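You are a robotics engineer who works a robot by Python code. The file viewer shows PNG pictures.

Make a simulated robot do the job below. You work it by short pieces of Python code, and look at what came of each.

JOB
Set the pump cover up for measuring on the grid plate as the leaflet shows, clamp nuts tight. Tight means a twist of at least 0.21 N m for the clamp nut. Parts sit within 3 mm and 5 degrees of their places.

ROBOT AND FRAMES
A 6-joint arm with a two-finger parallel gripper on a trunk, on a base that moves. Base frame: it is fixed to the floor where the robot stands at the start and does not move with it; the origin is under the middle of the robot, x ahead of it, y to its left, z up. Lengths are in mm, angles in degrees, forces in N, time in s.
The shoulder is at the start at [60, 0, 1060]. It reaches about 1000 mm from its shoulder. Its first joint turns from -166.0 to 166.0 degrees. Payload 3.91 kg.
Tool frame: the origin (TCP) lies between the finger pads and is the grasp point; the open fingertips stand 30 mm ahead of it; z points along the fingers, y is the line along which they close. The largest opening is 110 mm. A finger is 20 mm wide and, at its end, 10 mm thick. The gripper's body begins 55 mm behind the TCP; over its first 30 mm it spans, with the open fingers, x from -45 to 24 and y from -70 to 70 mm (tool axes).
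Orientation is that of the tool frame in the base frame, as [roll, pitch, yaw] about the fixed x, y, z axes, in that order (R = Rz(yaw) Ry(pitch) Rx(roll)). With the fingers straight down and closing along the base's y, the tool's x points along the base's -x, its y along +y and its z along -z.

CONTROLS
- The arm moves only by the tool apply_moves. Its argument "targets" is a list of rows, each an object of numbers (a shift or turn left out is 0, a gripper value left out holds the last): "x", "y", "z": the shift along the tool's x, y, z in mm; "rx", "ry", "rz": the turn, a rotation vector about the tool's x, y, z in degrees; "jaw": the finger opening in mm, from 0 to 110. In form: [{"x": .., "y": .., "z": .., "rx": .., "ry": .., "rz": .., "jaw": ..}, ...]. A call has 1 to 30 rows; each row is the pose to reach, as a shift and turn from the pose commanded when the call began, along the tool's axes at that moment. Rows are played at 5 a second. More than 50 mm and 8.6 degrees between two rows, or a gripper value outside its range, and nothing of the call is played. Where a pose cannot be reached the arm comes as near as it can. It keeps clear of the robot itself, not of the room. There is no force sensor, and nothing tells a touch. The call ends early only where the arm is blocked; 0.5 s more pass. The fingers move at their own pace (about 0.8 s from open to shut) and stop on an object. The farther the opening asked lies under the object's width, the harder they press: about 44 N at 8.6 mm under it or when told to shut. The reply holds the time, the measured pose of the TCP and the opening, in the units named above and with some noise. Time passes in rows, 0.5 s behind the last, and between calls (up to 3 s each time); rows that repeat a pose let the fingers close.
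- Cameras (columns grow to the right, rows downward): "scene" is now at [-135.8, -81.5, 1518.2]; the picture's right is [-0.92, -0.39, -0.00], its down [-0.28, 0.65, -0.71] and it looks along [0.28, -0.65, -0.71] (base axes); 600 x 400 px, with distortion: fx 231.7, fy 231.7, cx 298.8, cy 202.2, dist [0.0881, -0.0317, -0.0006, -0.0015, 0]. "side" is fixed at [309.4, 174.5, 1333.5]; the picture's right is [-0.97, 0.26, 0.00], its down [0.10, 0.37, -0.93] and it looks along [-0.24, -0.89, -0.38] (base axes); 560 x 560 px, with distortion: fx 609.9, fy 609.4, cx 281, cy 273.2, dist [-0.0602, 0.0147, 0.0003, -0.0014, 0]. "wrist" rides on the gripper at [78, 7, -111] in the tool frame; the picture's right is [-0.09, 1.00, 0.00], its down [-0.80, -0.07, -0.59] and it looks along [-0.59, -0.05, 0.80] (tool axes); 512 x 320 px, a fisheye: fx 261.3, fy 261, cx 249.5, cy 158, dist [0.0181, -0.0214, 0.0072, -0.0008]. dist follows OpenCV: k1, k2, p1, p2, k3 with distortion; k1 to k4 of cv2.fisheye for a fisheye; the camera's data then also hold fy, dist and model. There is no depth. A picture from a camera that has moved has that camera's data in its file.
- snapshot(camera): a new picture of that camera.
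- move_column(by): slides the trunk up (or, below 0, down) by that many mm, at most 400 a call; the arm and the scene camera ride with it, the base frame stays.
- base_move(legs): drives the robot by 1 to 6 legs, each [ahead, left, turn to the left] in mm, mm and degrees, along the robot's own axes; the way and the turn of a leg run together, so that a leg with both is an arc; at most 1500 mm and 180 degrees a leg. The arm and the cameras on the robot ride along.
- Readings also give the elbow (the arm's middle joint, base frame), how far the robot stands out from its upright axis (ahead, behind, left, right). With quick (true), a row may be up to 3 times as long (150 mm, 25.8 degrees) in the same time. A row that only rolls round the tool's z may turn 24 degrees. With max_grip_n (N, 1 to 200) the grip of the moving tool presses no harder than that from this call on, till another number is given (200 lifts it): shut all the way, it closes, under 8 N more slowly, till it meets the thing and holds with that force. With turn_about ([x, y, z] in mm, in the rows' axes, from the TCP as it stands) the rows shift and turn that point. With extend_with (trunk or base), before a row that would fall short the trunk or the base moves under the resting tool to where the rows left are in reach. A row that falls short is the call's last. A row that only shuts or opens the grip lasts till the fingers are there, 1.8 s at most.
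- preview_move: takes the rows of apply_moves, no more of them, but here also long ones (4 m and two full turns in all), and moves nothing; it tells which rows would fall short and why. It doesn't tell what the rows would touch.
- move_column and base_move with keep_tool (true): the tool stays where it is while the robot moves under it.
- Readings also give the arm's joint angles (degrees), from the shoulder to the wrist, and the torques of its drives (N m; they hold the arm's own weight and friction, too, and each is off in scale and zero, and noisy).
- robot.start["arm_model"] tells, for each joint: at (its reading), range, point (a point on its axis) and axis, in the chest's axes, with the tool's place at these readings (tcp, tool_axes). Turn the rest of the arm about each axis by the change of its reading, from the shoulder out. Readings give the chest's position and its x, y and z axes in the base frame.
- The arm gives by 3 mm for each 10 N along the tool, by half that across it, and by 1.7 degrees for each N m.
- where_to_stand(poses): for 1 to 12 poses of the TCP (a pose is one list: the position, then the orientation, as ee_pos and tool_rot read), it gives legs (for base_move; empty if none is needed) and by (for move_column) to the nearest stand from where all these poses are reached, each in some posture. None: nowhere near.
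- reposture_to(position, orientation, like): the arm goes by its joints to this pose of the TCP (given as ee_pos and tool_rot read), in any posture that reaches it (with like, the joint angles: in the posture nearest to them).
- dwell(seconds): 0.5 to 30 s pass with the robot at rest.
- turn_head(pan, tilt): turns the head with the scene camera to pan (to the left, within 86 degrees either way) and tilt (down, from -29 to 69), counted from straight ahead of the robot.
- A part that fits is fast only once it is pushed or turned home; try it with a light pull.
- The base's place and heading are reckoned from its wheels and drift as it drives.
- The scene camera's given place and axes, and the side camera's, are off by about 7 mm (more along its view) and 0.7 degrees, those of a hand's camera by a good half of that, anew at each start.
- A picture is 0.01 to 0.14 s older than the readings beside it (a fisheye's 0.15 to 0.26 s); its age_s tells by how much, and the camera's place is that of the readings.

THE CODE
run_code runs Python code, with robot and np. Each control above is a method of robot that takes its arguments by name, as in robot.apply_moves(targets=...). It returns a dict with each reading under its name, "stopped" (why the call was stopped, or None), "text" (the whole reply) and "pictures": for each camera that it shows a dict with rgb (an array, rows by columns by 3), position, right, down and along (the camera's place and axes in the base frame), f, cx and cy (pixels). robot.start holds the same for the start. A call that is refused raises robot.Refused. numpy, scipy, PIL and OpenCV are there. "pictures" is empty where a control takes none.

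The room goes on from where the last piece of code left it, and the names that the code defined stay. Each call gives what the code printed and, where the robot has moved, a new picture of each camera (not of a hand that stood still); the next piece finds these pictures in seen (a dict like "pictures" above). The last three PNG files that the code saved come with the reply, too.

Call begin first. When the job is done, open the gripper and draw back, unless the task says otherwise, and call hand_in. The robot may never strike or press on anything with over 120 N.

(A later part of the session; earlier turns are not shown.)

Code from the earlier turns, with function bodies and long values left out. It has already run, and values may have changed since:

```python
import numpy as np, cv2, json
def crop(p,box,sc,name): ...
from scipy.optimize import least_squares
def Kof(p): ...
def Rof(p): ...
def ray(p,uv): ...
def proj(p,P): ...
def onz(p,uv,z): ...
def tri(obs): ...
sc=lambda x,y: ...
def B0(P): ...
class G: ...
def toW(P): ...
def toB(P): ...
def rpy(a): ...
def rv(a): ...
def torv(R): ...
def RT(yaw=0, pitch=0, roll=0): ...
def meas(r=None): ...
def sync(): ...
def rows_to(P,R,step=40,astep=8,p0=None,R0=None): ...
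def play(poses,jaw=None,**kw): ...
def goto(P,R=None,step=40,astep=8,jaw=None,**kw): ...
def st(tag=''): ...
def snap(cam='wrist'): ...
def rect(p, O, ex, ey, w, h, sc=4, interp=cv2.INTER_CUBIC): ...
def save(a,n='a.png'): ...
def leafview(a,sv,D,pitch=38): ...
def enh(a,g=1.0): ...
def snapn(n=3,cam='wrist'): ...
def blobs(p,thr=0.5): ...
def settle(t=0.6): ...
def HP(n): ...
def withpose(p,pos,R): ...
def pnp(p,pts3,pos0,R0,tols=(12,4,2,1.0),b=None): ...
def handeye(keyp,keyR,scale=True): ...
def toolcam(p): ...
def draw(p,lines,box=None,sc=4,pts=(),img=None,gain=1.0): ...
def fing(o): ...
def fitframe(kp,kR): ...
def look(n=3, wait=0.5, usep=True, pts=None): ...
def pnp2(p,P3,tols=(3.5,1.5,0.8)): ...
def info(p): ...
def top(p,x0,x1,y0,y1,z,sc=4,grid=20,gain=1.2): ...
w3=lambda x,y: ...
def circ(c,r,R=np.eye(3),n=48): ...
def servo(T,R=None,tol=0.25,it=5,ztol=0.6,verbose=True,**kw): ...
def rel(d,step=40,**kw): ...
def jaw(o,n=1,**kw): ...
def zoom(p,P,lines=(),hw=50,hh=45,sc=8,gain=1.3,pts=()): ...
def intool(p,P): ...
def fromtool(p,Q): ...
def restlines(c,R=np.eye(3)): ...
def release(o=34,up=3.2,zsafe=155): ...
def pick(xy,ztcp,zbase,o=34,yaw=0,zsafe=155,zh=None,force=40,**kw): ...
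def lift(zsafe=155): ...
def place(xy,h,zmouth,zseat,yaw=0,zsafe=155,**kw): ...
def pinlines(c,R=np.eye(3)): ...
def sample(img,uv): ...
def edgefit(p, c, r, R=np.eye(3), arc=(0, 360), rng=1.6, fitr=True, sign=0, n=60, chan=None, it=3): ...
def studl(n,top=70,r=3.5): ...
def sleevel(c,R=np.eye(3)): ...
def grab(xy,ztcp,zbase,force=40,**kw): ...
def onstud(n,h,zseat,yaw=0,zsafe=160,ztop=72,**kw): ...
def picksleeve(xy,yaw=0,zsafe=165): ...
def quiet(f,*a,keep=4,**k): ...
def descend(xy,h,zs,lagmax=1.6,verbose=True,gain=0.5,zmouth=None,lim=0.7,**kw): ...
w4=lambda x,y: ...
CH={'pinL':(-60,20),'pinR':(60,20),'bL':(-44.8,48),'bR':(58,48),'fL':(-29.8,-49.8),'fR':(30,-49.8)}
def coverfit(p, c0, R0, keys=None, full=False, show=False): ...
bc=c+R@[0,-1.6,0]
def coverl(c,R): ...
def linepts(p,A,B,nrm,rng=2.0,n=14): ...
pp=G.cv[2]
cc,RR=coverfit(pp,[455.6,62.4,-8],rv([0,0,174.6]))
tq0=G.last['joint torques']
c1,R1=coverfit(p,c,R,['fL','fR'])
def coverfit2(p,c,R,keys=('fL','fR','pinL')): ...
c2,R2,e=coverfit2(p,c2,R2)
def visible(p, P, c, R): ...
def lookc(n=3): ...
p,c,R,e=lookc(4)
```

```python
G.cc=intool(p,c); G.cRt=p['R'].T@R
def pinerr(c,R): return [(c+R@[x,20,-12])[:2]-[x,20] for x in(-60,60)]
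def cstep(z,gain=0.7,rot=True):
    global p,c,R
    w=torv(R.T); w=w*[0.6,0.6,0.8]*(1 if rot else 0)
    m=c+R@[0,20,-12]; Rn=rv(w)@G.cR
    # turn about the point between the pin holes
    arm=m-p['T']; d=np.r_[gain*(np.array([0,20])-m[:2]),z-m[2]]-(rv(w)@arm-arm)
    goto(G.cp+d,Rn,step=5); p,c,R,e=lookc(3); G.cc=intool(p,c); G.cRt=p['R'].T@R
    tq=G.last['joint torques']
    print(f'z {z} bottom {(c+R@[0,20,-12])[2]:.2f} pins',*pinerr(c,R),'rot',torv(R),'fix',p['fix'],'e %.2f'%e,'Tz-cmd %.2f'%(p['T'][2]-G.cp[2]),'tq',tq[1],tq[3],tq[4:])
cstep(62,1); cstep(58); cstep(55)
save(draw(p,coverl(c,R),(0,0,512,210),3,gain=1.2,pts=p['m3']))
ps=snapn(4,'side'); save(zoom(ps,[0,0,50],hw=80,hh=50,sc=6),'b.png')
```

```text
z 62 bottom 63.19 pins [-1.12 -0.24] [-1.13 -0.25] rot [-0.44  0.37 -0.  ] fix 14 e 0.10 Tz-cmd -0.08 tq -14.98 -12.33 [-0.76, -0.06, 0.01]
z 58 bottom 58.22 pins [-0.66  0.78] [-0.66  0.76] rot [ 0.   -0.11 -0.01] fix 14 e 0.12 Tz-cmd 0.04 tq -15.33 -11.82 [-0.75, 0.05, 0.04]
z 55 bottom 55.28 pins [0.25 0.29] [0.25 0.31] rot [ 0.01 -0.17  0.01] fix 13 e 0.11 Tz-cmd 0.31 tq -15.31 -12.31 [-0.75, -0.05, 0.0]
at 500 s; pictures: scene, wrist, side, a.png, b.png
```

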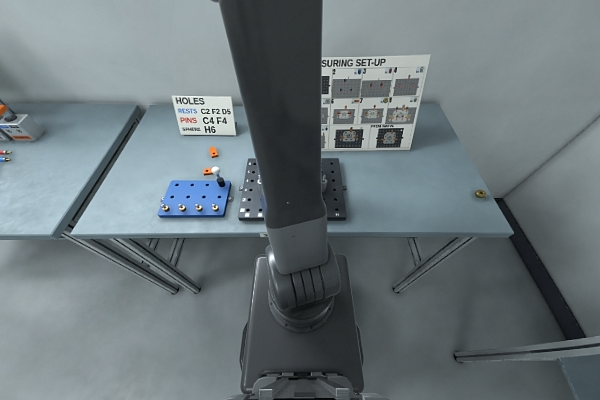

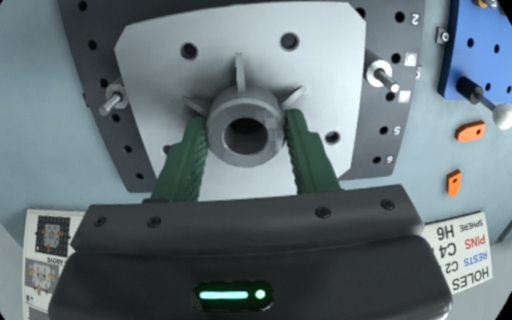

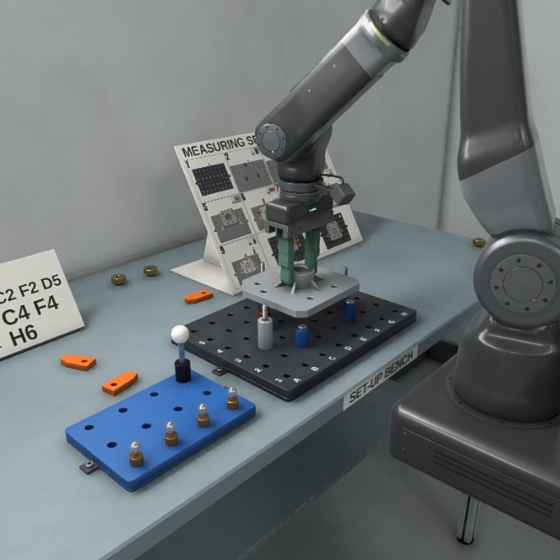

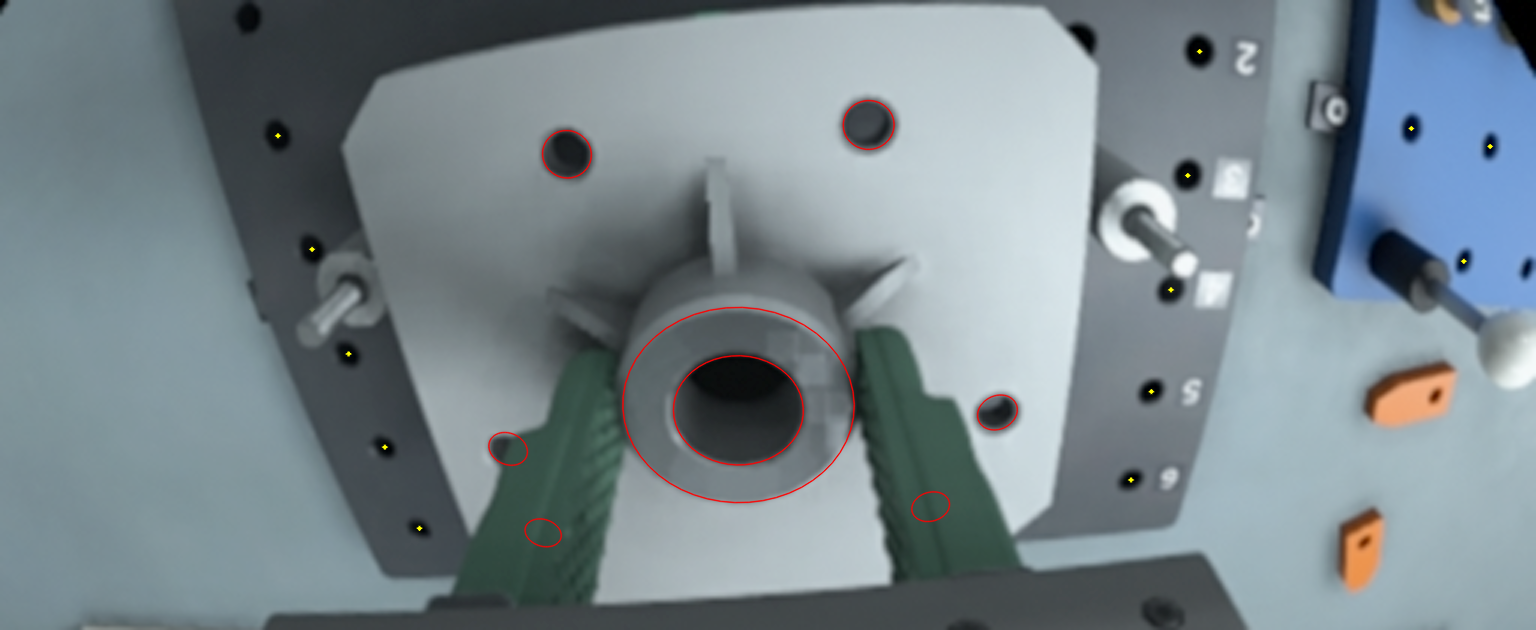

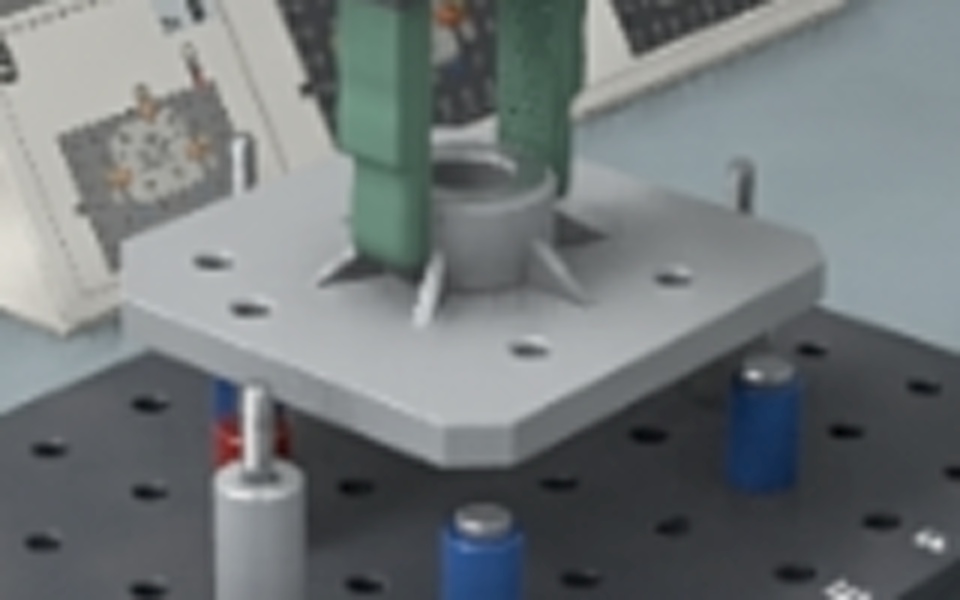

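```python
hc=G.cc+G.cRt@[0,20,-12]
Pc=np.array([HP(n) for n in G.free if n[0] in 'AH' or n in('B1','B2','G1','G2')]); Pc=np.vstack([Pc,G.extra])
p,ok=descend([0,20],hc,[53,51.5,50,48.5,47,45.5,44,42,40,38,36],lagmax=1.6,gain=0.4,zmouth=49,lim=0.5,pts=Pc); print(ok)
c=fromtool(p,G.cc); R=p['R']@G.cRt; print(c,torv(R))
save(draw(p,coverl(c,R),(0,0,512,210),3,gain=1.2,pts=p['m3']))
ps=snapn(4,'side'); save(zoom(ps,[0,0,50],hw=80,hh=50,sc=6),'b.png')
```

```text
z 53.0 true 52.87 exy [0.48 0.17] lag -0.13 fix 13 tq -15.3 -11.6 -0.73 0.00 -0.01
 z 51.5 true 51.03 exy [ 0.33 -0.01] lag -0.47 fix 13 tq -15.3 -11.8 -0.71 -0.01 0.05
 z 50.0 true 50.13 exy [ 0.01 -0.1 ] lag 0.13 fix 13 tq -15.5 -11.9 -0.79 0.00 0.00
 z 48.5 true 47.71 exy [ 0.21 -0.32] lag -0.79 fix 14 tq -15.6 -11.6 -0.72 -0.02 0.08
 z 47.0 true 46.78 exy [ 0.   -0.45] lag -0.22 fix 14 tq -15.8 -11.8 -0.71 -0.03 0.01
 z 45.5 true 45.21 exy [0.53 0.29] lag -0.29 fix 12 tq -15.8 -11.7 -0.74 -0.08 0.05
 z 44.0 true 44.24 exy [0.28 0.05] lag 0.24 fix 14 tq -15.7 -11.9 -0.77 -0.08 -0.02
 z 42.0 true 41.83 exy [-0.07 -0.17] lag -0.17 fix 13 tq -15.5 -11.6 -0.73 -0.03 0.01
 z 40.0 true 39.98 exy [-0.21 -0.28] lag -0.02 fix 13 tq -16.1 -10.8 -0.72 -0.03 0.03
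 z 38.0 true 38.02 exy [0.19 0.48] lag 0.02 fix 14 tq -15.7 -11.0 -0.74 -0.08 0.07
 z 36.0 true 36.04 exy [-0.03  0.19] lag 0.04 fix 13 tq -16.0 -11.2 -0.74 -0.04 0.02
True
[-0.07  0.19 48.04] [-0.01 -0.17 -0.01]
at 512 s; pictures: scene, wrist, side, a.png, b.png
```

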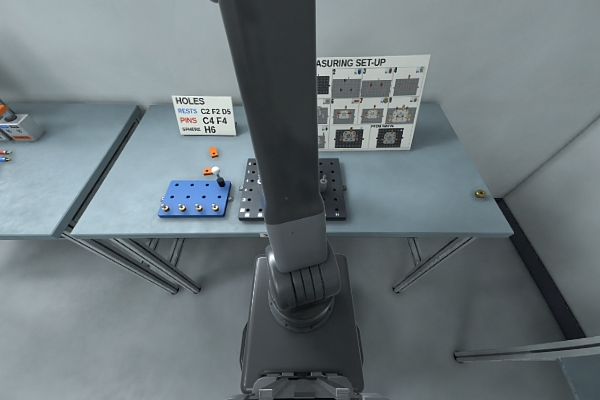

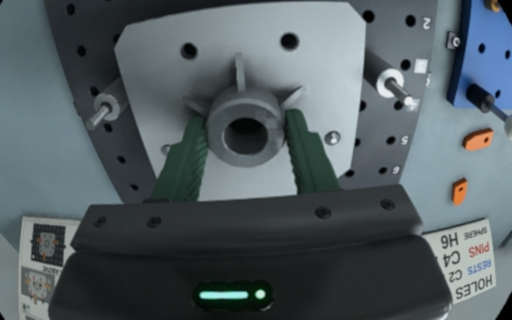

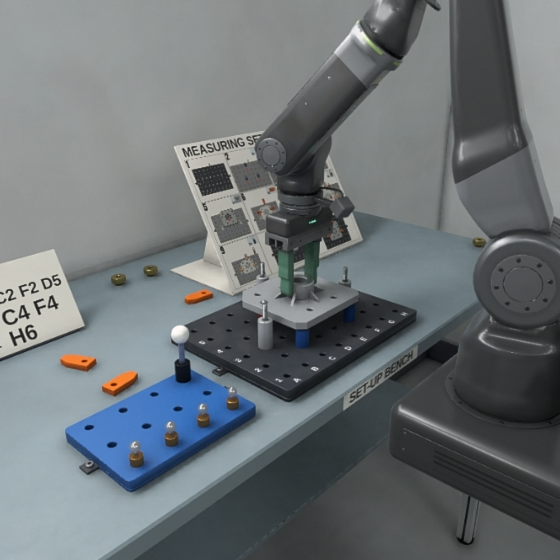

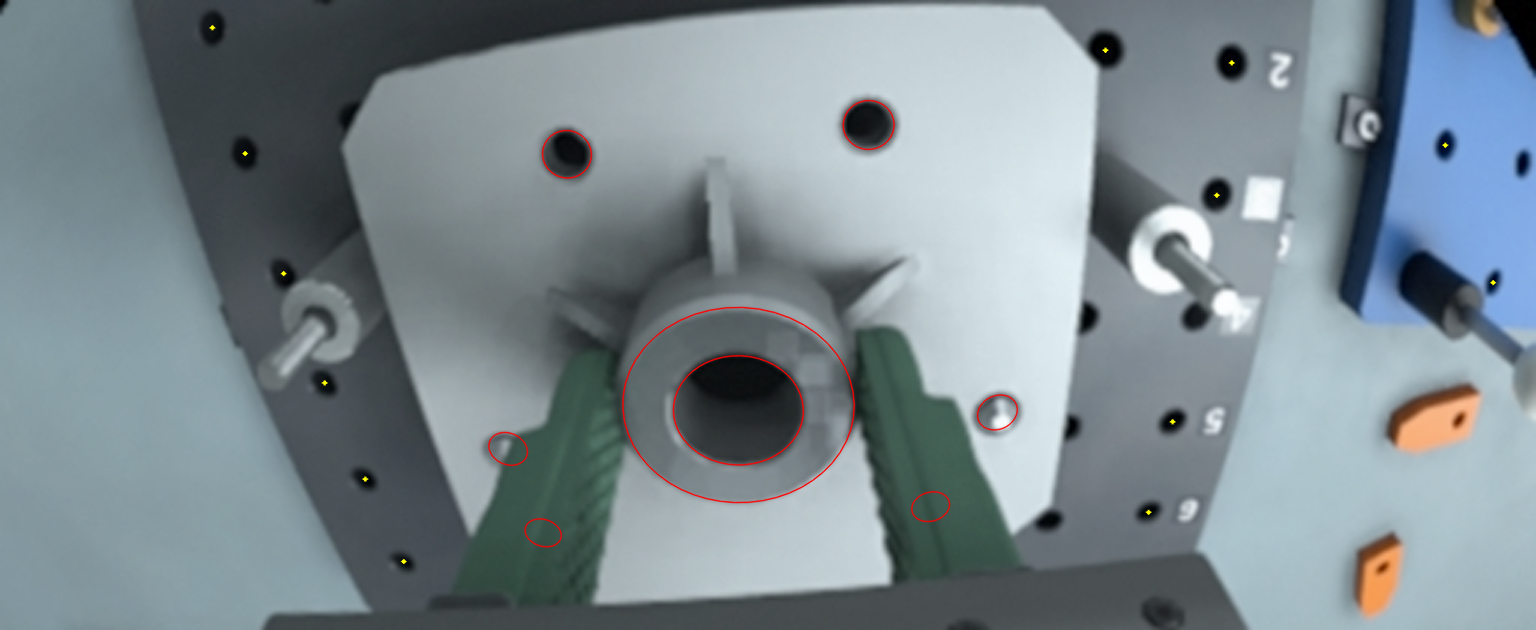

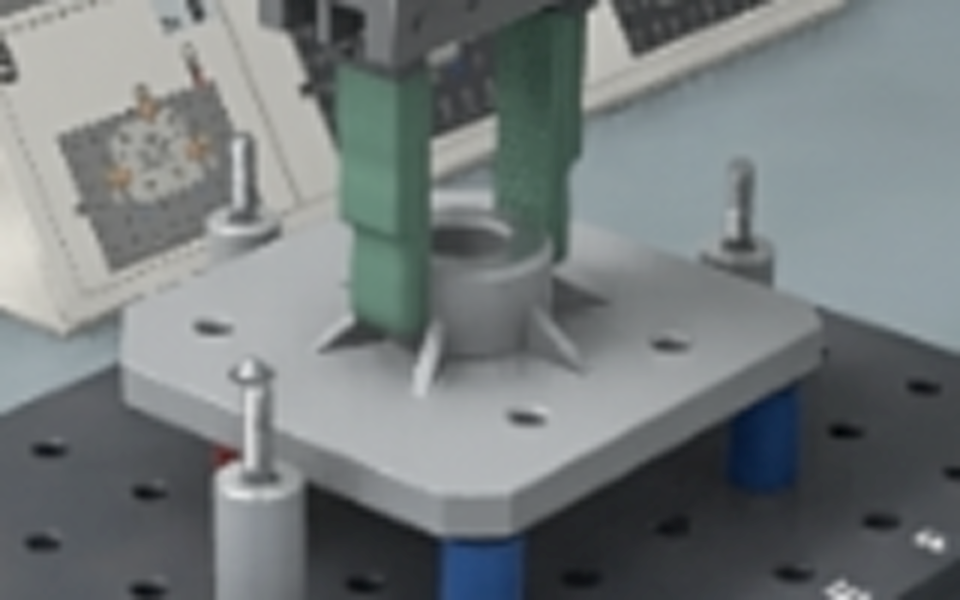

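```python
p,ok=descend([0,20],hc,[34.5,33,31.5,30.5],lagmax=2.0,gain=0.3,zmouth=49,lim=0.4,pts=Pc); print(ok)
jaw(64); rel([0,0,40],step=10); goto([0,-10,165],jaw=110)
G.free=[n for n in G.free if n[0] in 'ABGH' or n[1] in '16']
p=look(4); info(p); c,R=coverfit(p,[0,0,46],np.eye(3),['fL','fR','bL','bR'],full=True); print(c,torv(R)); G.cov=(c,R)
save(draw(p,coverl(c,R),(0,0,512,210),3,gain=1.2,pts=p['m3']))
```

```text
z 34.5 true 34.35 exy [ 0.01 -0.71] lag -0.15 fix 13 tq -15.4 -9.9 -0.76 0.00 0.00
 z 33.0 true 33.83 exy [-0.31 -1.01] lag 0.83 fix 14 tq -14.4 -8.6 -0.53 0.09 -0.01
 z 31.5 true 33.45 exy [-0.1  -0.96] lag 1.95 fix 13 tq -13.5 -8.4 -0.66 -0.26 -0.08
 z 30.5 true 33.47 exy [-0.07 -0.94] lag 2.97 fix 14 tq -12.0 -9.0 -0.78 -0.21 -0.07
False
fix 18 0.17 T [  0.89 -10.35 165.39] T-cmd [ 0.89 -0.35  0.39] T-T0 [ 0.8  -0.12 -0.04] rot [ 0.19  0.03 -0.09]
cover fit ['fL', 'fR', 'bL', 'bR'] rms px 0.015
[-0.13 -0.92 46.64] [-0.37 -0.5   0.18]
at 520 s; pictures: scene, wrist, side, a.png
```

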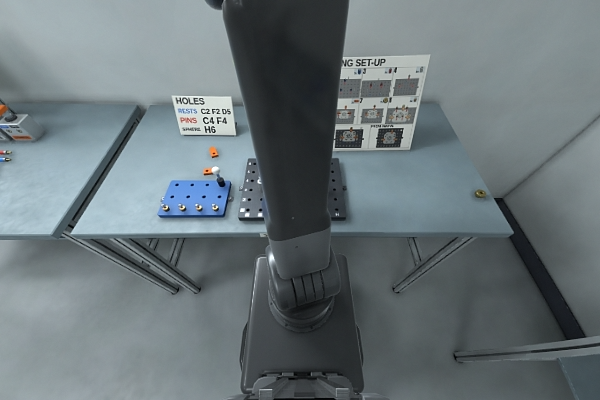

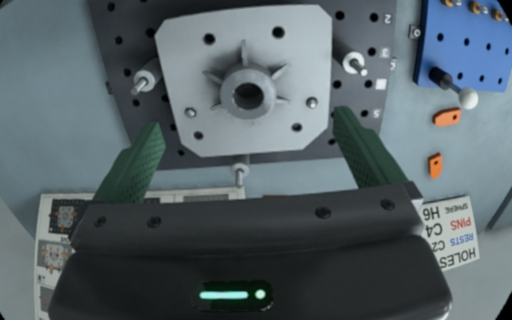

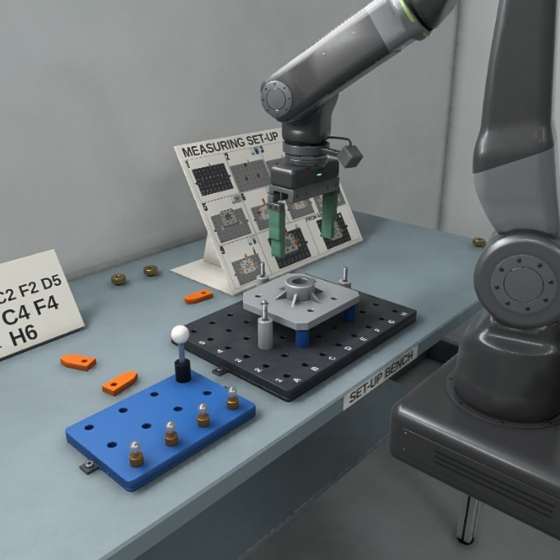

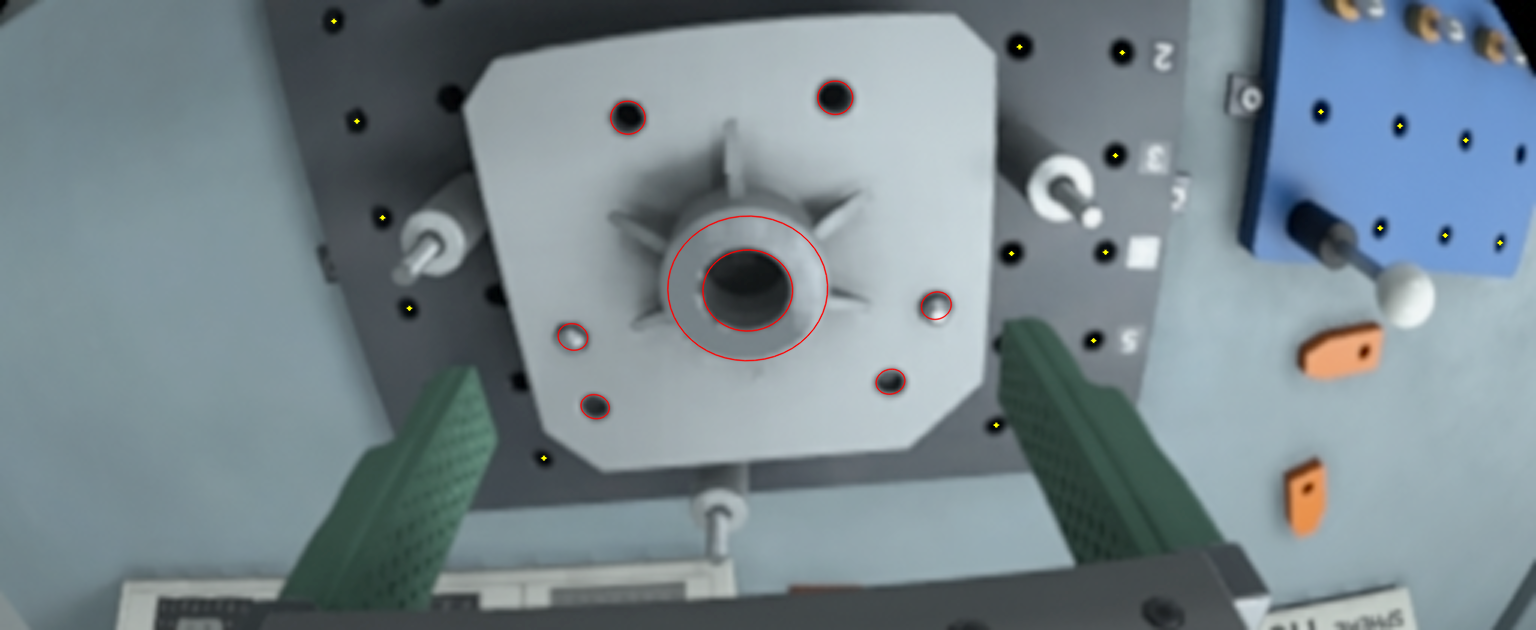

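```python
goto([-200,40,170],RT(30),jaw=44); goto([-299,77,150],RT(100)); goto([-299,77,62],step=20); p=look(4); info(p); G.p1=p
e=edgefit(p,[-308.5,75.3,-10],4.6,sign=1); print(e)
save(top(p,-340,-250,45,110,-10,10,grid=10,gain=1.0))
```

```text
fix 3 0.05 T [-297.26   76.53   62.68] T-cmd [ 1.74 -0.47  0.68] T-T0 [0.31 0.25 0.21] rot [-0.01 -0.1   0.07]
(array([-308.53,   74.74,  -10.  ]), np.float64(4.395934068712768), np.float64(0.012197867608393927))
at 527 s; pictures: scene, wrist, side, a.png
```

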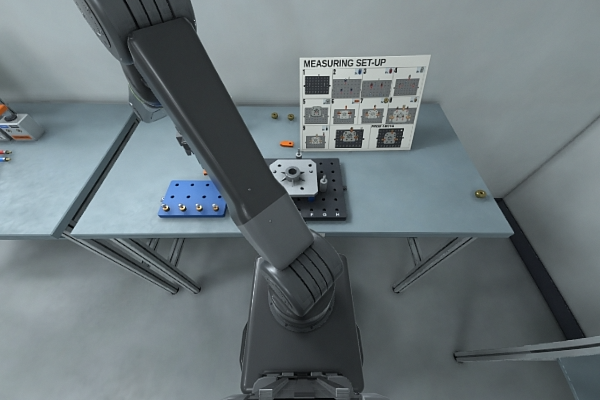

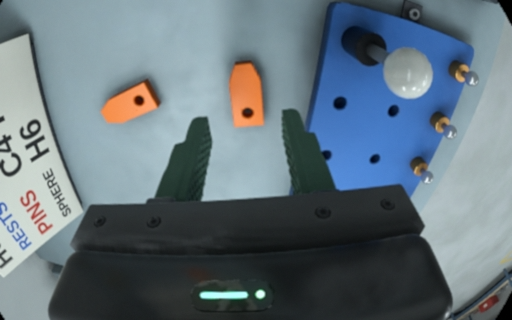

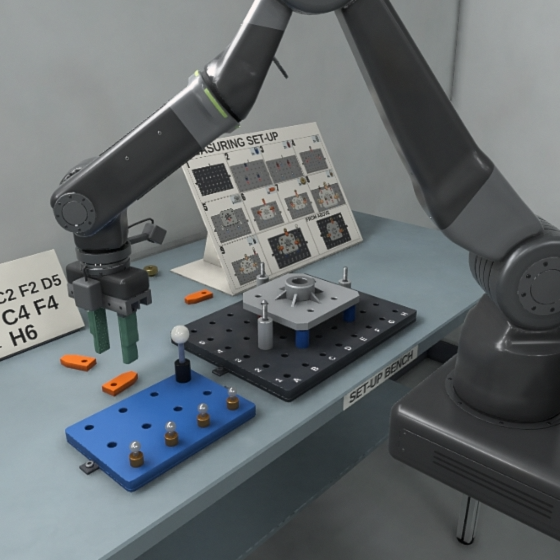

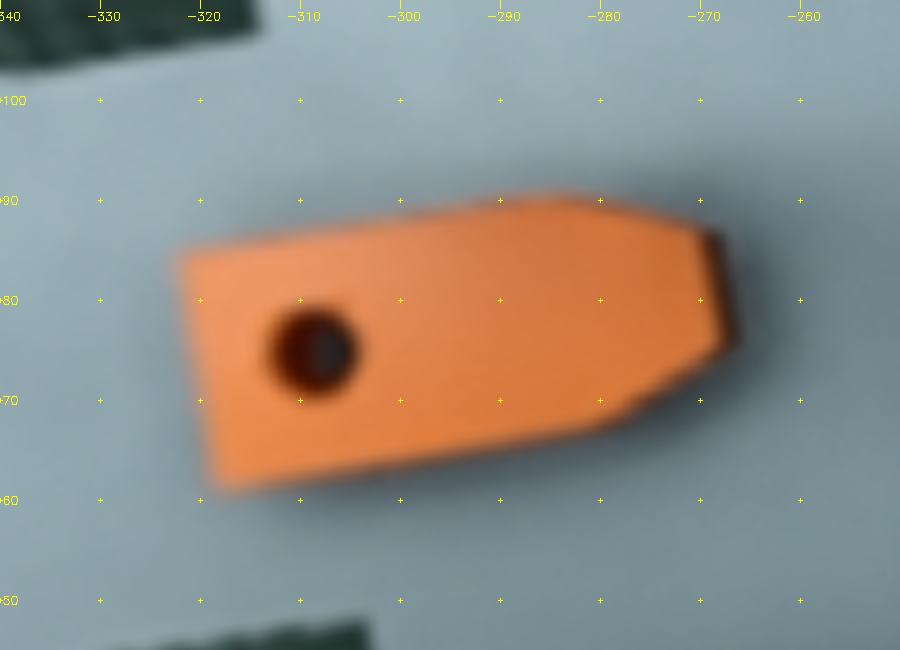

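```python
CO=np.array([[-12,-12,0],[26,-12,0],[40,-6,0],[40,6,0],[26,12,0],[-12,12,0],[-12,-12,0.]])
def clampl(c,R): return [c+CO@R.T,circ(c,4.5,R)]
def clampfit(p,c,R,hole=True,segs=((-10,24),),rng=2.5):
    c=np.array(c,float)
    for it in range(3):
        if hole: e=edgefit(p,c,4.5,R,sign=1,rng=rng if it==0 else 1.2); c=e[0]
        xs=[];ys=[]
        for a,b in segs:
            o=[linepts(p,c+R@[a,s*12,0],c+R@[b,s*12,0],R@[0,s,0],rng if it==0 else 1.5) for s in(1,-1)]
            xs+=list(np.linspace(a,b,14)); ys+=list((o[0]-o[1])/2)
        k=np.polyfit(xs,ys,1); R=R@rv([0,0,np.degrees(k[0])])
        if not hole: c=c+R@[0,k[1],0]
    return c,R
def ang(R): return np.degrees(np.arctan2(R[1,0],R[0,0]))
c,R=clampfit(p,[-308.5,74.7,-10],rv([0,0,9.7])); print(c,ang(R))
goto(G.cp,RT(ang(R)+90)); g=c+R@[9,0,0]
p=grab(g[:2],12.5,-20); G.cc=intool(p,c); G.cRt=p['R'].T@R
rel([0,0,20],step=5); goto([G.cp[0],G.cp[1],150]); p=look(4)
c=fromtool(p,G.cc); R=p['R']@G.cRt; e=edgefit(p,c,4.5,R,sign=1,rng=2); print(G.cc,intool(p,e[0]),e[1:])
save(np.hstack([zoom(G.pre,G.pre['T']+[0,0,-25],clampl(fromtool(G.grasp,G.cc),G.grasp['R']@G.cRt),sc=6,hh=55,gain=1),zoom(p,c+R@[12,0,0],clampl(e[0],R),sc=6,hh=55,gain=1)]))
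```

```text
[-308.53   74.72  -10.  ] 9.544937872205463
at 3 [-0.    0.02 -0.32]
held 22.9 fix 3 h [-0.22 -0.26 32.08]
[-9.18 -0.25 22.04] [-9.21 -0.22 22.04] (np.float64(4.5426732528660505), np.float64(0.03957082653168278))
at 536 s; pictures: scene, wrist, side, a.png
```

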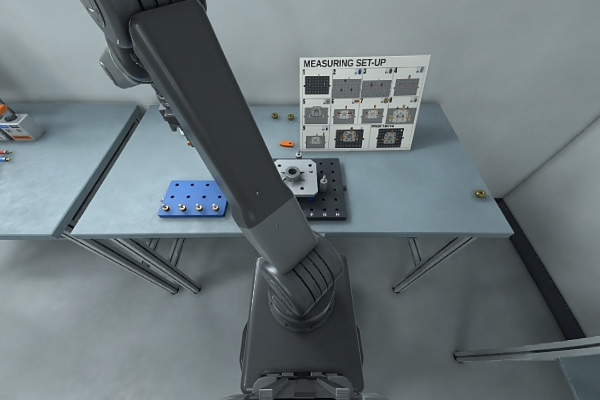

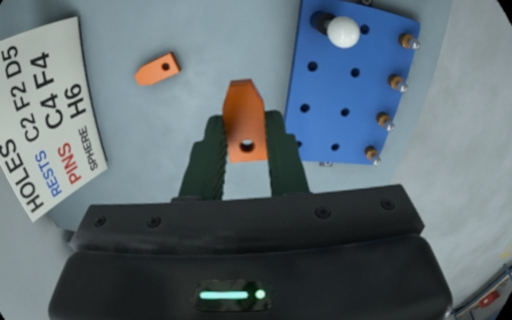

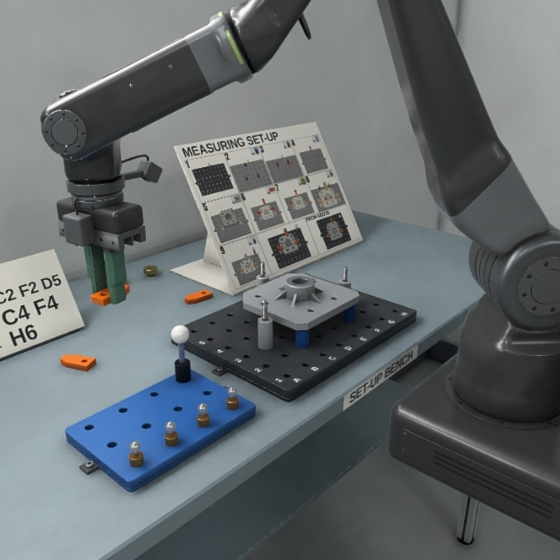

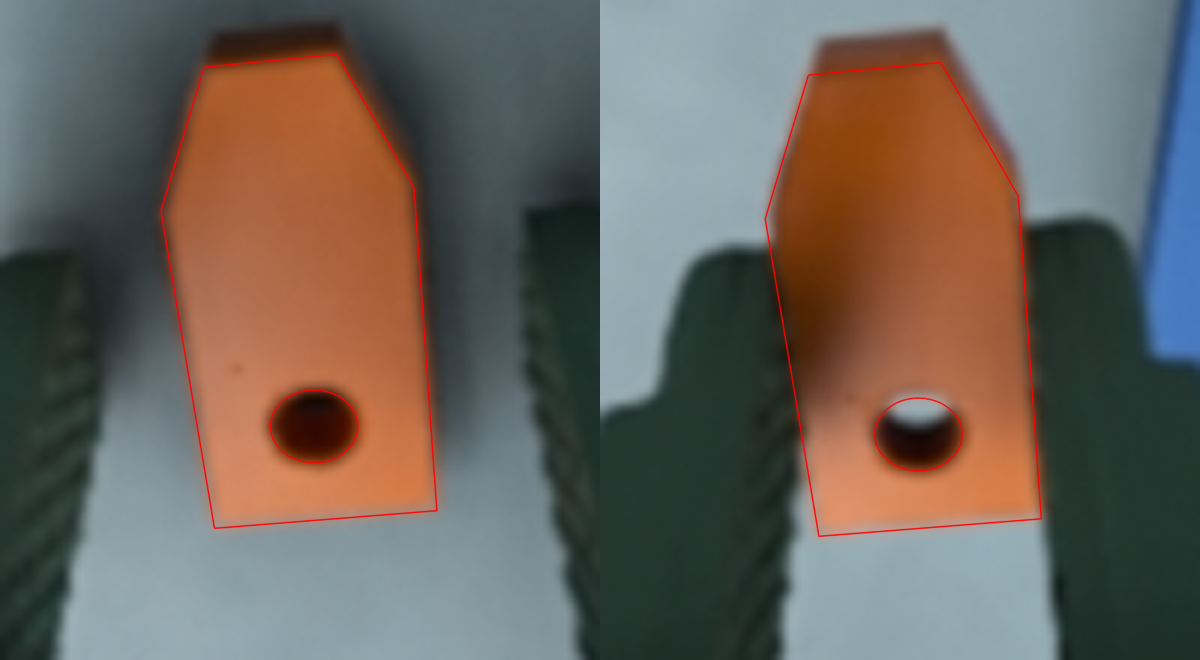

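```python
print(torv(G.cRt)); G.cRt=np.diag([1,-1,-1.]); G.cc=intool(p,e[0]); G.h=G.cc+[0,0,10]
d=RT(0)@G.h
goto([-150,80,150],RT(0)); goto(np.r_[20,100,0]-d*[1,1,0]+[0,0,150]); goto(np.r_[20,100,84]-d,step=10)
p=look(4); info(p); c=fromtool(p,G.cc); R=p['R']@G.cRt; print(c,ang(R))
cv_,Rv=coverfit(p,*G.cov,['bL','bR']); print(cv_,torv(Rv))
save(draw(p,clampl(c,R)+studl('E6',72,4)+coverl(*G.cov),(0,0,512,210),3,gain=1.2,pts=p.get('m3',())))
```

```text
[-179.86   -0.07   -0.36]
fix 9 0.13 T [ 20.89  91.49 115.38] T-cmd [ 1.11  0.7  -0.67] T-T0 [ 0.46 -0.01 -0.32] rot [0.02 0.01 0.29]
[ 21.06 100.71  93.34] -89.7120475167762
cover fit ['bL', 'bR'] rms px 0.0015
[-0.26 -0.4  46.45] [-0.38 -0.5   0.29]
at 542 s; pictures: scene, wrist, side, a.png
```

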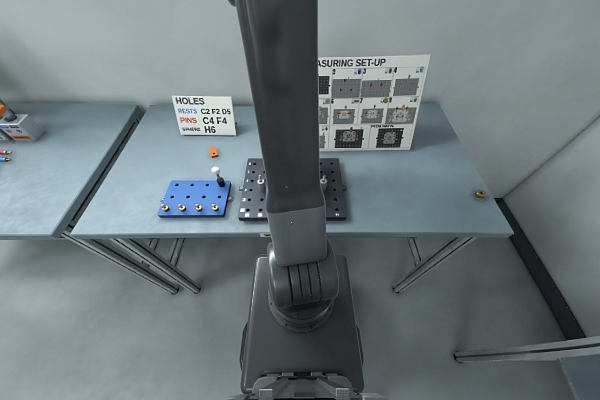

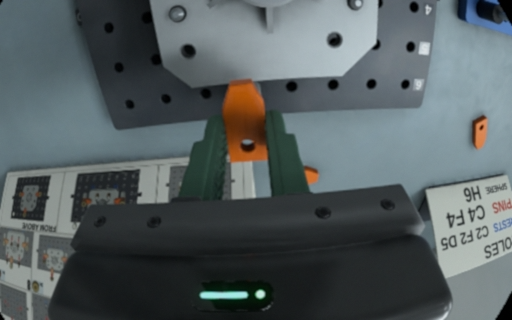

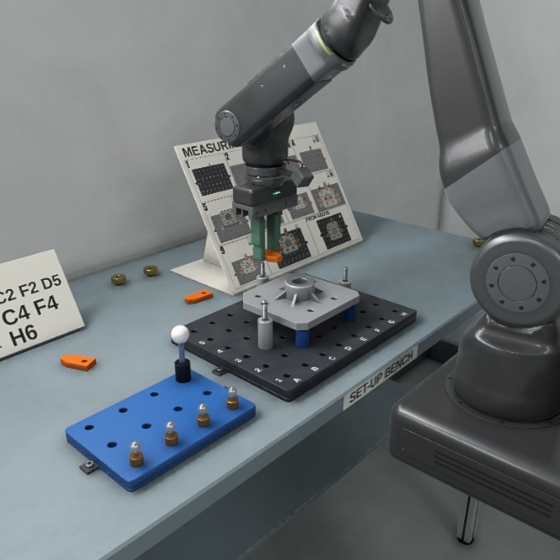

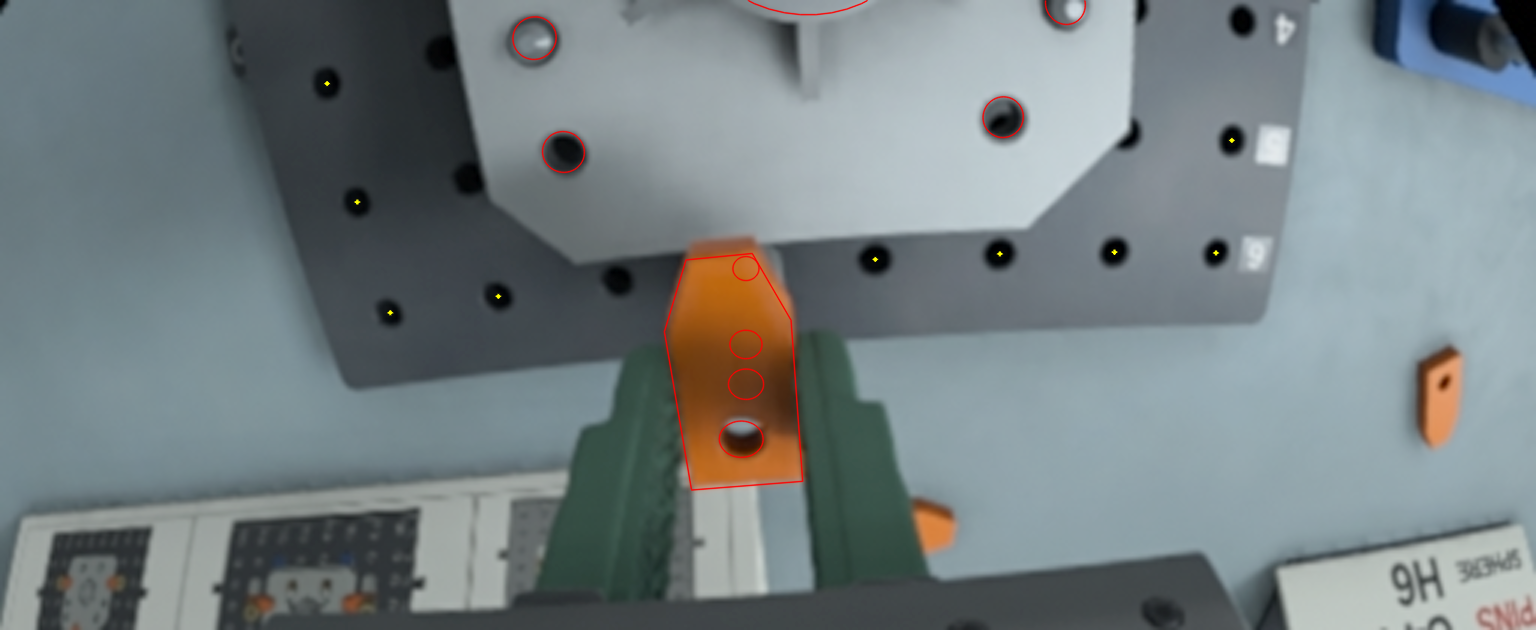

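```python
def clamphand(p):
    c=fromtool(p,G.cc); R=p['R']@G.cRt; e=edgefit(p,c,4.5,R,sign=1,rng=1.5,chan=[1,0,-1]); print('hole in hand',intool(p,e[0]),e[1:]); 
    G.cc=intool(p,e[0]); G.h=G.cc+[0,0,10]
def lower(n,h,zseat,ztop=72,**kw):
    xy=HP(n)[:2]
    zs=[ztop+7,ztop+4.5,ztop+2.5,ztop+1,ztop-0.5,ztop-2,ztop-4,ztop-6.5]+list(np.arange(ztop-10,zseat+3,-3.5))+[zseat+2]
    p,ok=descend(xy,h,zs,lagmax=2.0,zmouth=ztop-1,**kw)
    if not ok: return p,False
    p,ok=descend(xy,h,zseat+np.array([0.5,-1,-2.5]),lagmax=1.2,zmouth=99,lim=0.3,**kw)
    return p,abs(fromtool(p,h)[2]-zseat)<1.3
clamphand(p)
p,ok=lower('E6',G.h,46); print(ok)
c=fromtool(p,G.cc); R=p['R']@G.cRt; print(c,ang(R))
save(np.hstack([zoom(p,c+R@[12,0,0],clampl(c,R),sc=6,hh=55,gain=1.2),zoom(snapn(3,'side'),c,hw=44,hh=33,sc=10)]))
```

```text
hole in hand [-8.77  0.07 22.04] (np.float64(4.461796404663843), np.float64(0.054113258764745896))
 z 79.0 true 79.03 exy [0.04 0.13] lag 0.03 fix 9 tq -17.1 -10.7 -0.49 -0.01 0.03
 z 76.5 true 77.01 exy [-0.14 -0.94] lag 0.51 fix 12 tq -16.8 -10.8 -0.52 -0.02 0.00
 z 74.5 true 75.04 exy [-0.3  -0.47] lag 0.54 fix 11 tq -17.1 -10.2 -0.47 0.01 -0.02
 z 73.0 true 73.43 exy [0.59 0.44] lag 0.43 fix 11 tq -17.5 -10.1 -0.45 -0.02 0.03
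 z 71.5 true 71.52 exy [-0.57  0.32] lag 0.02 fix 11 tq -17.3 -10.7 -0.52 -0.01 0.02
 z 70.0 true 70.87 exy [-0.7  -0.55] lag 0.87 fix 11 tq -17.4 -9.8 -0.45 -0.01 0.04
 z 68.0 true 68.21 exy [ 0.12 -0.66] lag 0.21 fix 11 tq -17.6 -10.3 -0.47 0.05 -0.04
 z 65.5 true 66.08 exy [ 0.01 -0.61] lag 0.58 fix 11 tq -17.4 -10.0 -0.48 0.02 0.03
 z 62.0 true 62.37 exy [-0.16 -0.57] lag 0.37 fix 11 tq -17.4 -10.1 -0.46 0.02 0.04
 z 58.5 true 59.61 exy [-0.19 -0.67] lag 1.11 fix 11 tq -17.8 -10.2 -0.46 0.06 0.04
 z 55.0 true 55.74 exy [-0.28  0.34] lag 0.74 fix 11 tq -18.0 -9.7 -0.45 0.02 -0.03
 z 51.5 true 51.97 exy [ 0.39 -0.5 ] lag 0.47 fix 11 tq -17.7 -10.0 -0.44 0.00 0.02
 z 48.0 true 48.23 exy [ 0.27 -0.66] lag 0.23 fix 11 tq -17.9 -9.7 -0.48 -0.04 0.03
 z 46.5 true 46.10 exy [-0.04  0.3 ] lag -0.40 fix 11 tq -17.3 -9.5 -0.45 -0.04 0.01
 z 45.0 true 46.09 exy [-0.12  0.24] lag 1.09 fix 11 tq -16.9 -8.6 -0.38 -0.05 -0.03
 z 43.5 true 46.06 exy [-0.09  0.21] lag 2.56 fix 11 tq -15.1 -7.1 -0.15 0.01 0.02
True
[ 19.91 100.2   56.06] -89.6844622243895
at 560 s; pictures: scene, wrist, side, a.png
```

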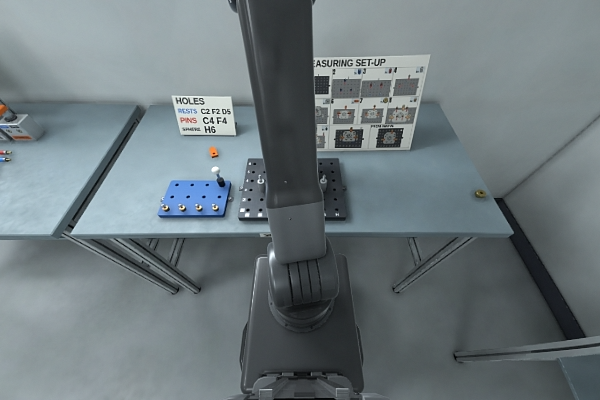

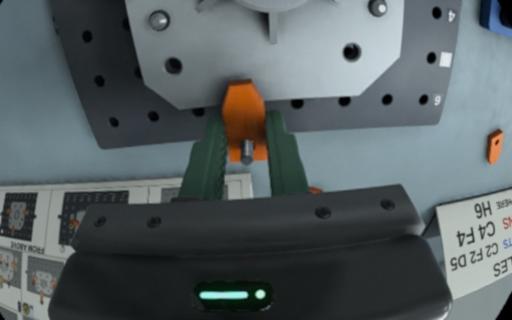

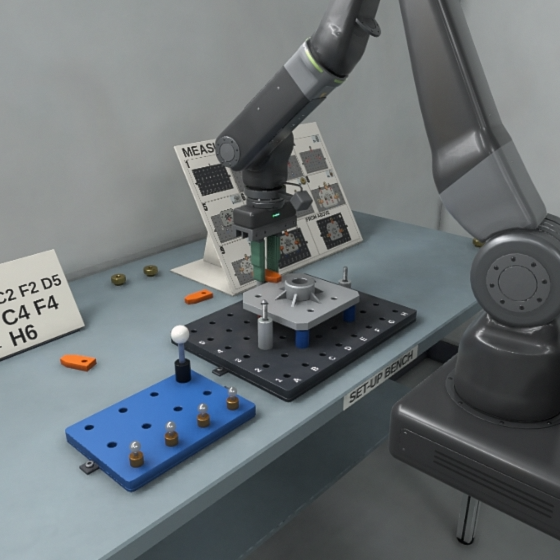

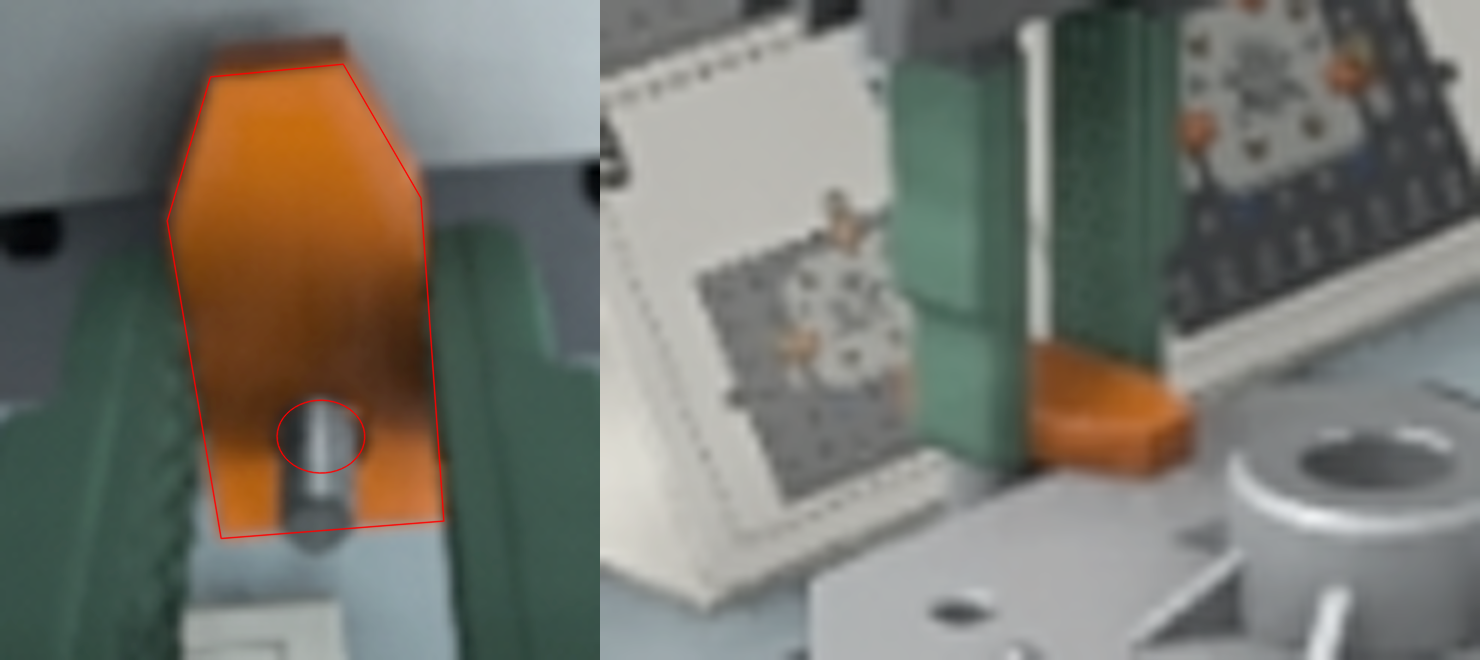

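```python
release(o=38,up=2.3,zsafe=150)
q=G.p1; h=onz(q,[(139,101)],-10)[0]; t=onz(q,[(104,114)],-10)[0]; th=np.degrees(np.arctan2(*(t-h)[1::-1])); print(h,t,th)
c,R=clampfit(q,h,rv([0,0,th])); print(c,ang(R))
def pickclamp(c,R,side,gx=9,zs=150):
    yaw=(ang(R)+90*side+180)%360-180; g=c+R@[gx,0,0]
    goto(np.r_[g[:2],zs],RT(yaw),jaw=44); goto(np.r_[g[:2],62],step=20); p=look(4); info(p)
    c,R=clampfit(p,c,R); print(c,ang(R)); yaw=(ang(R)+90*side+180)%360-180; g=c+R@[gx,0,0]; G.hover=p; G.hc=(c,R)
    goto(G.cp,RT(yaw)); p=grab(g[:2],12.5,-20); G.cc=intool(p,c); G.cRt=np.diag([side,-side,-1.])
    rel([0,0,20],step=5); goto([G.cp[0],G.cp[1],zs]); p=look(4); clamphand(p); c=fromtool(p,G.cc); R=p['R']@G.cRt
    save(np.hstack([zoom(G.hover,G.hc[0]+G.hc[1]@[12,0,0],clampl(*G.hc),sc=6,hh=55,gain=1),zoom(p,c+R@[12,0,0],clampl(c,R),sc=6,hh=55,gain=1)]))
pickclamp(c,R,-1)
```

```text
[-302.57  162.67  -10.  ] [-315.22  198.44  -10.  ] 109.47603616431537
[-301.84  162.98  -10.  ] 114.01296194319573
fix 0 0 T [-304.89  171.97   62.27] T-cmd [0.62 0.77 0.27] T-T0 [ 0.  0. -0.] rot [-0.02 -0.16 -0.16]
[-301.76  162.81  -10.  ] 113.99475640111714
at 0 [-0.21 -0.93  0.3 ]
held 23.1 fix 0 h [-1.38 -0.21 32.33]
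hole in hand [ 8.82  0.11 22.34] (np.float64(4.433246830005255), np.float64(0.04499895794040776))
at 576 s; pictures: scene, wrist, side, a.png
```

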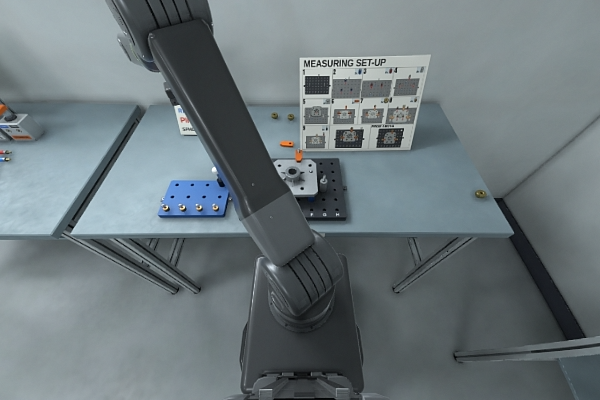

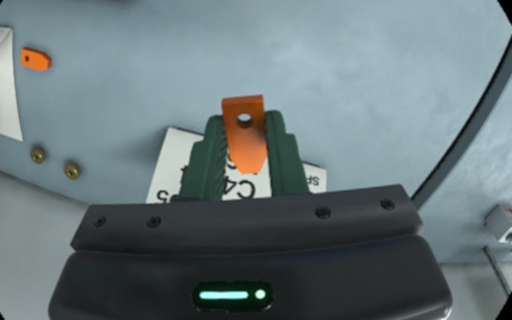

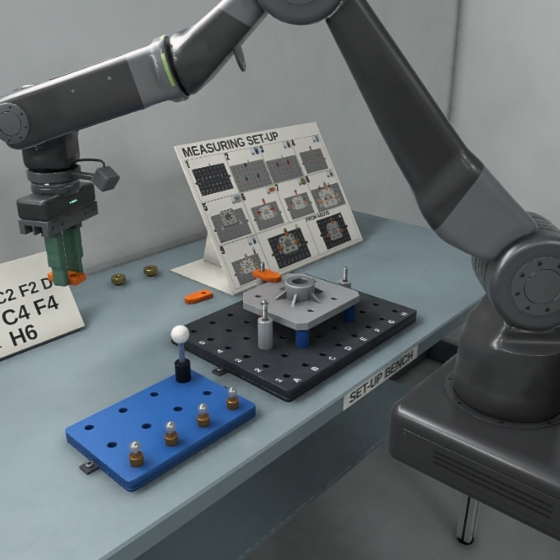

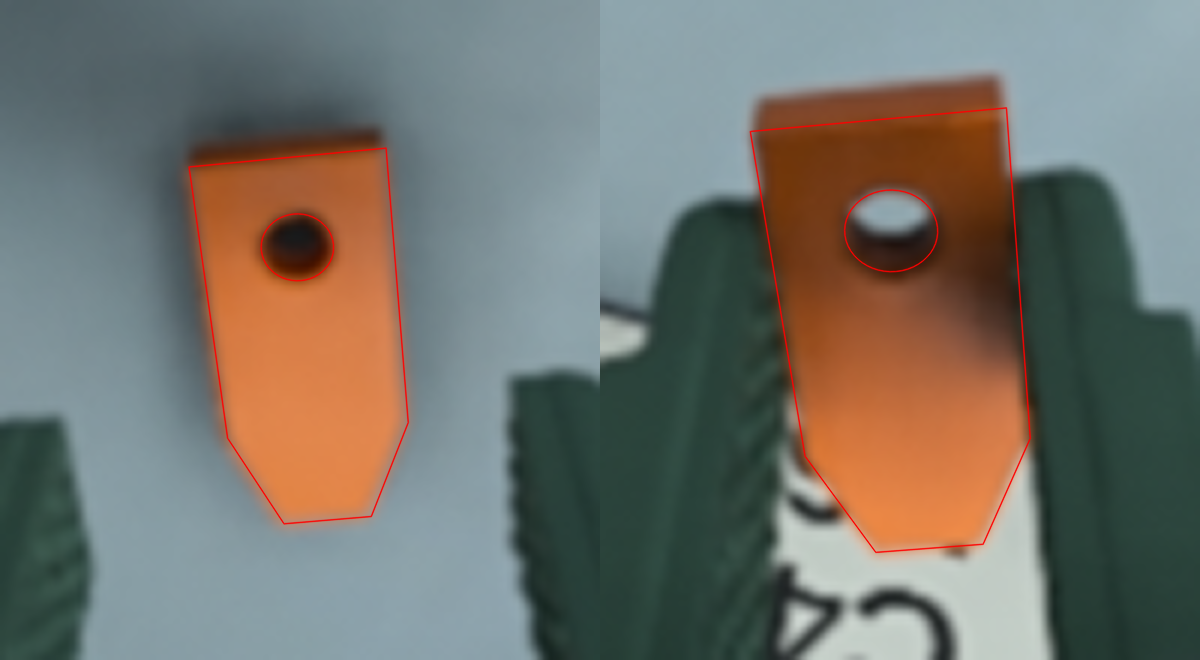

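```python
def putclamp(n,yaw,via):
    d=RT(yaw)@G.h; xy=HP(n)[:2]
    goto(via,RT(yaw)); goto(np.r_[xy,0]-d*[1,1,0]+[0,0,150]); goto(np.r_[xy,84]-d,step=10)
    p=look(4); info(p); clamphand(p)
    p,ok=lower(n,G.h,46); print(ok); c=fromtool(p,G.cc); R=p['R']@G.cRt; print(c,ang(R))
    save(np.hstack([zoom(p,c+R@[12,0,0],clampl(c,R),sc=6,hh=55,gain=1.2),zoom(snapn(3,'side'),c,hw=44,hh=33,sc=10)]))
    return ok
ok=putclamp('B3',-90,[-180,40,150])
```

```text
fix 13 0.08 T [-90.41 -20.05 117.15] T-cmd [0.78 0.05 0.81] T-T0 [ 0.46 -0.31 -0.26] rot [-0.12 -0.04  0.25]
hole in hand [ 8.91  0.16 22.34] (np.float64(4.199662887042778), np.float64(0.02719526998297988))
 z 79.0 true 79.34 exy [-0.93 -0.08] lag 0.34 fix 14 tq -12.7 -9.6 -0.44 -0.02 0.06
 z 76.5 true 75.92 exy [0.01 0.69] lag -0.58 fix 13 tq -13.1 -9.6 -0.45 0.05 0.04
 z 74.5 true 74.24 exy [ 0.32 -0.13] lag -0.26 fix 13 tq -12.8 -9.7 -0.41 -0.05 0.01
 z 73.0 true 72.81 exy [ 0.26 -0.07] lag -0.19 fix 14 tq -12.8 -9.4 -0.45 0.00 0.06
 z 71.5 true 71.22 exy [-0.09 -0.6 ] lag -0.28 fix 13 tq -13.4 -9.0 -0.48 -0.11 0.02
 z 70.0 true 69.71 exy [-0.09  0.48] lag -0.29 fix 13 tq -13.0 -8.9 -0.41 -0.02 0.03
 z 68.0 true 67.65 exy [-0.14 -0.37] lag -0.35 fix 13 tq -13.0 -9.1 -0.43 -0.04 0.01
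 z 65.5 true 65.36 exy [-0.36  0.46] lag -0.14 fix 13 tq -12.9 -8.8 -0.45 -0.08 -0.07
 z 62.0 true 61.96 exy [ 0.11 -0.  ] lag -0.04 fix 14 tq -13.4 -8.9 -0.44 -0.01 0.05
 z 58.5 true 59.27 exy [ 0.64 -0.28] lag 0.77 fix 14 tq -13.1 -7.8 -0.45 0.15 0.02
 z 55.0 true 55.27 exy [-0.31 -0.27] lag 0.27 fix 14 tq -13.5 -8.8 -0.42 -0.08 -0.05
 z 51.5 true 51.86 exy [0.23 0.29] lag 0.36 fix 13 tq -13.6 -8.4 -0.43 0.00 -0.02
 z 48.0 true 48.44 exy [-0.33 -0.16] lag 0.44 fix 13 tq -14.1 -8.4 -0.42 -0.01 -0.02
 z 46.5 true 46.50 exy [-0.22  0.12] lag 0.00 fix 13 tq -13.1 -7.8 -0.38 0.00 0.01
 z 45.0 true 46.42 exy [-0.06  0.1 ] lag 1.42 fix 13 tq -11.1 -5.5 -0.19 0.22 0.05
True
[-100.04  -19.92   56.42] 0.27435820608359085
at 599 s; pictures: scene, wrist, side, a.png
```

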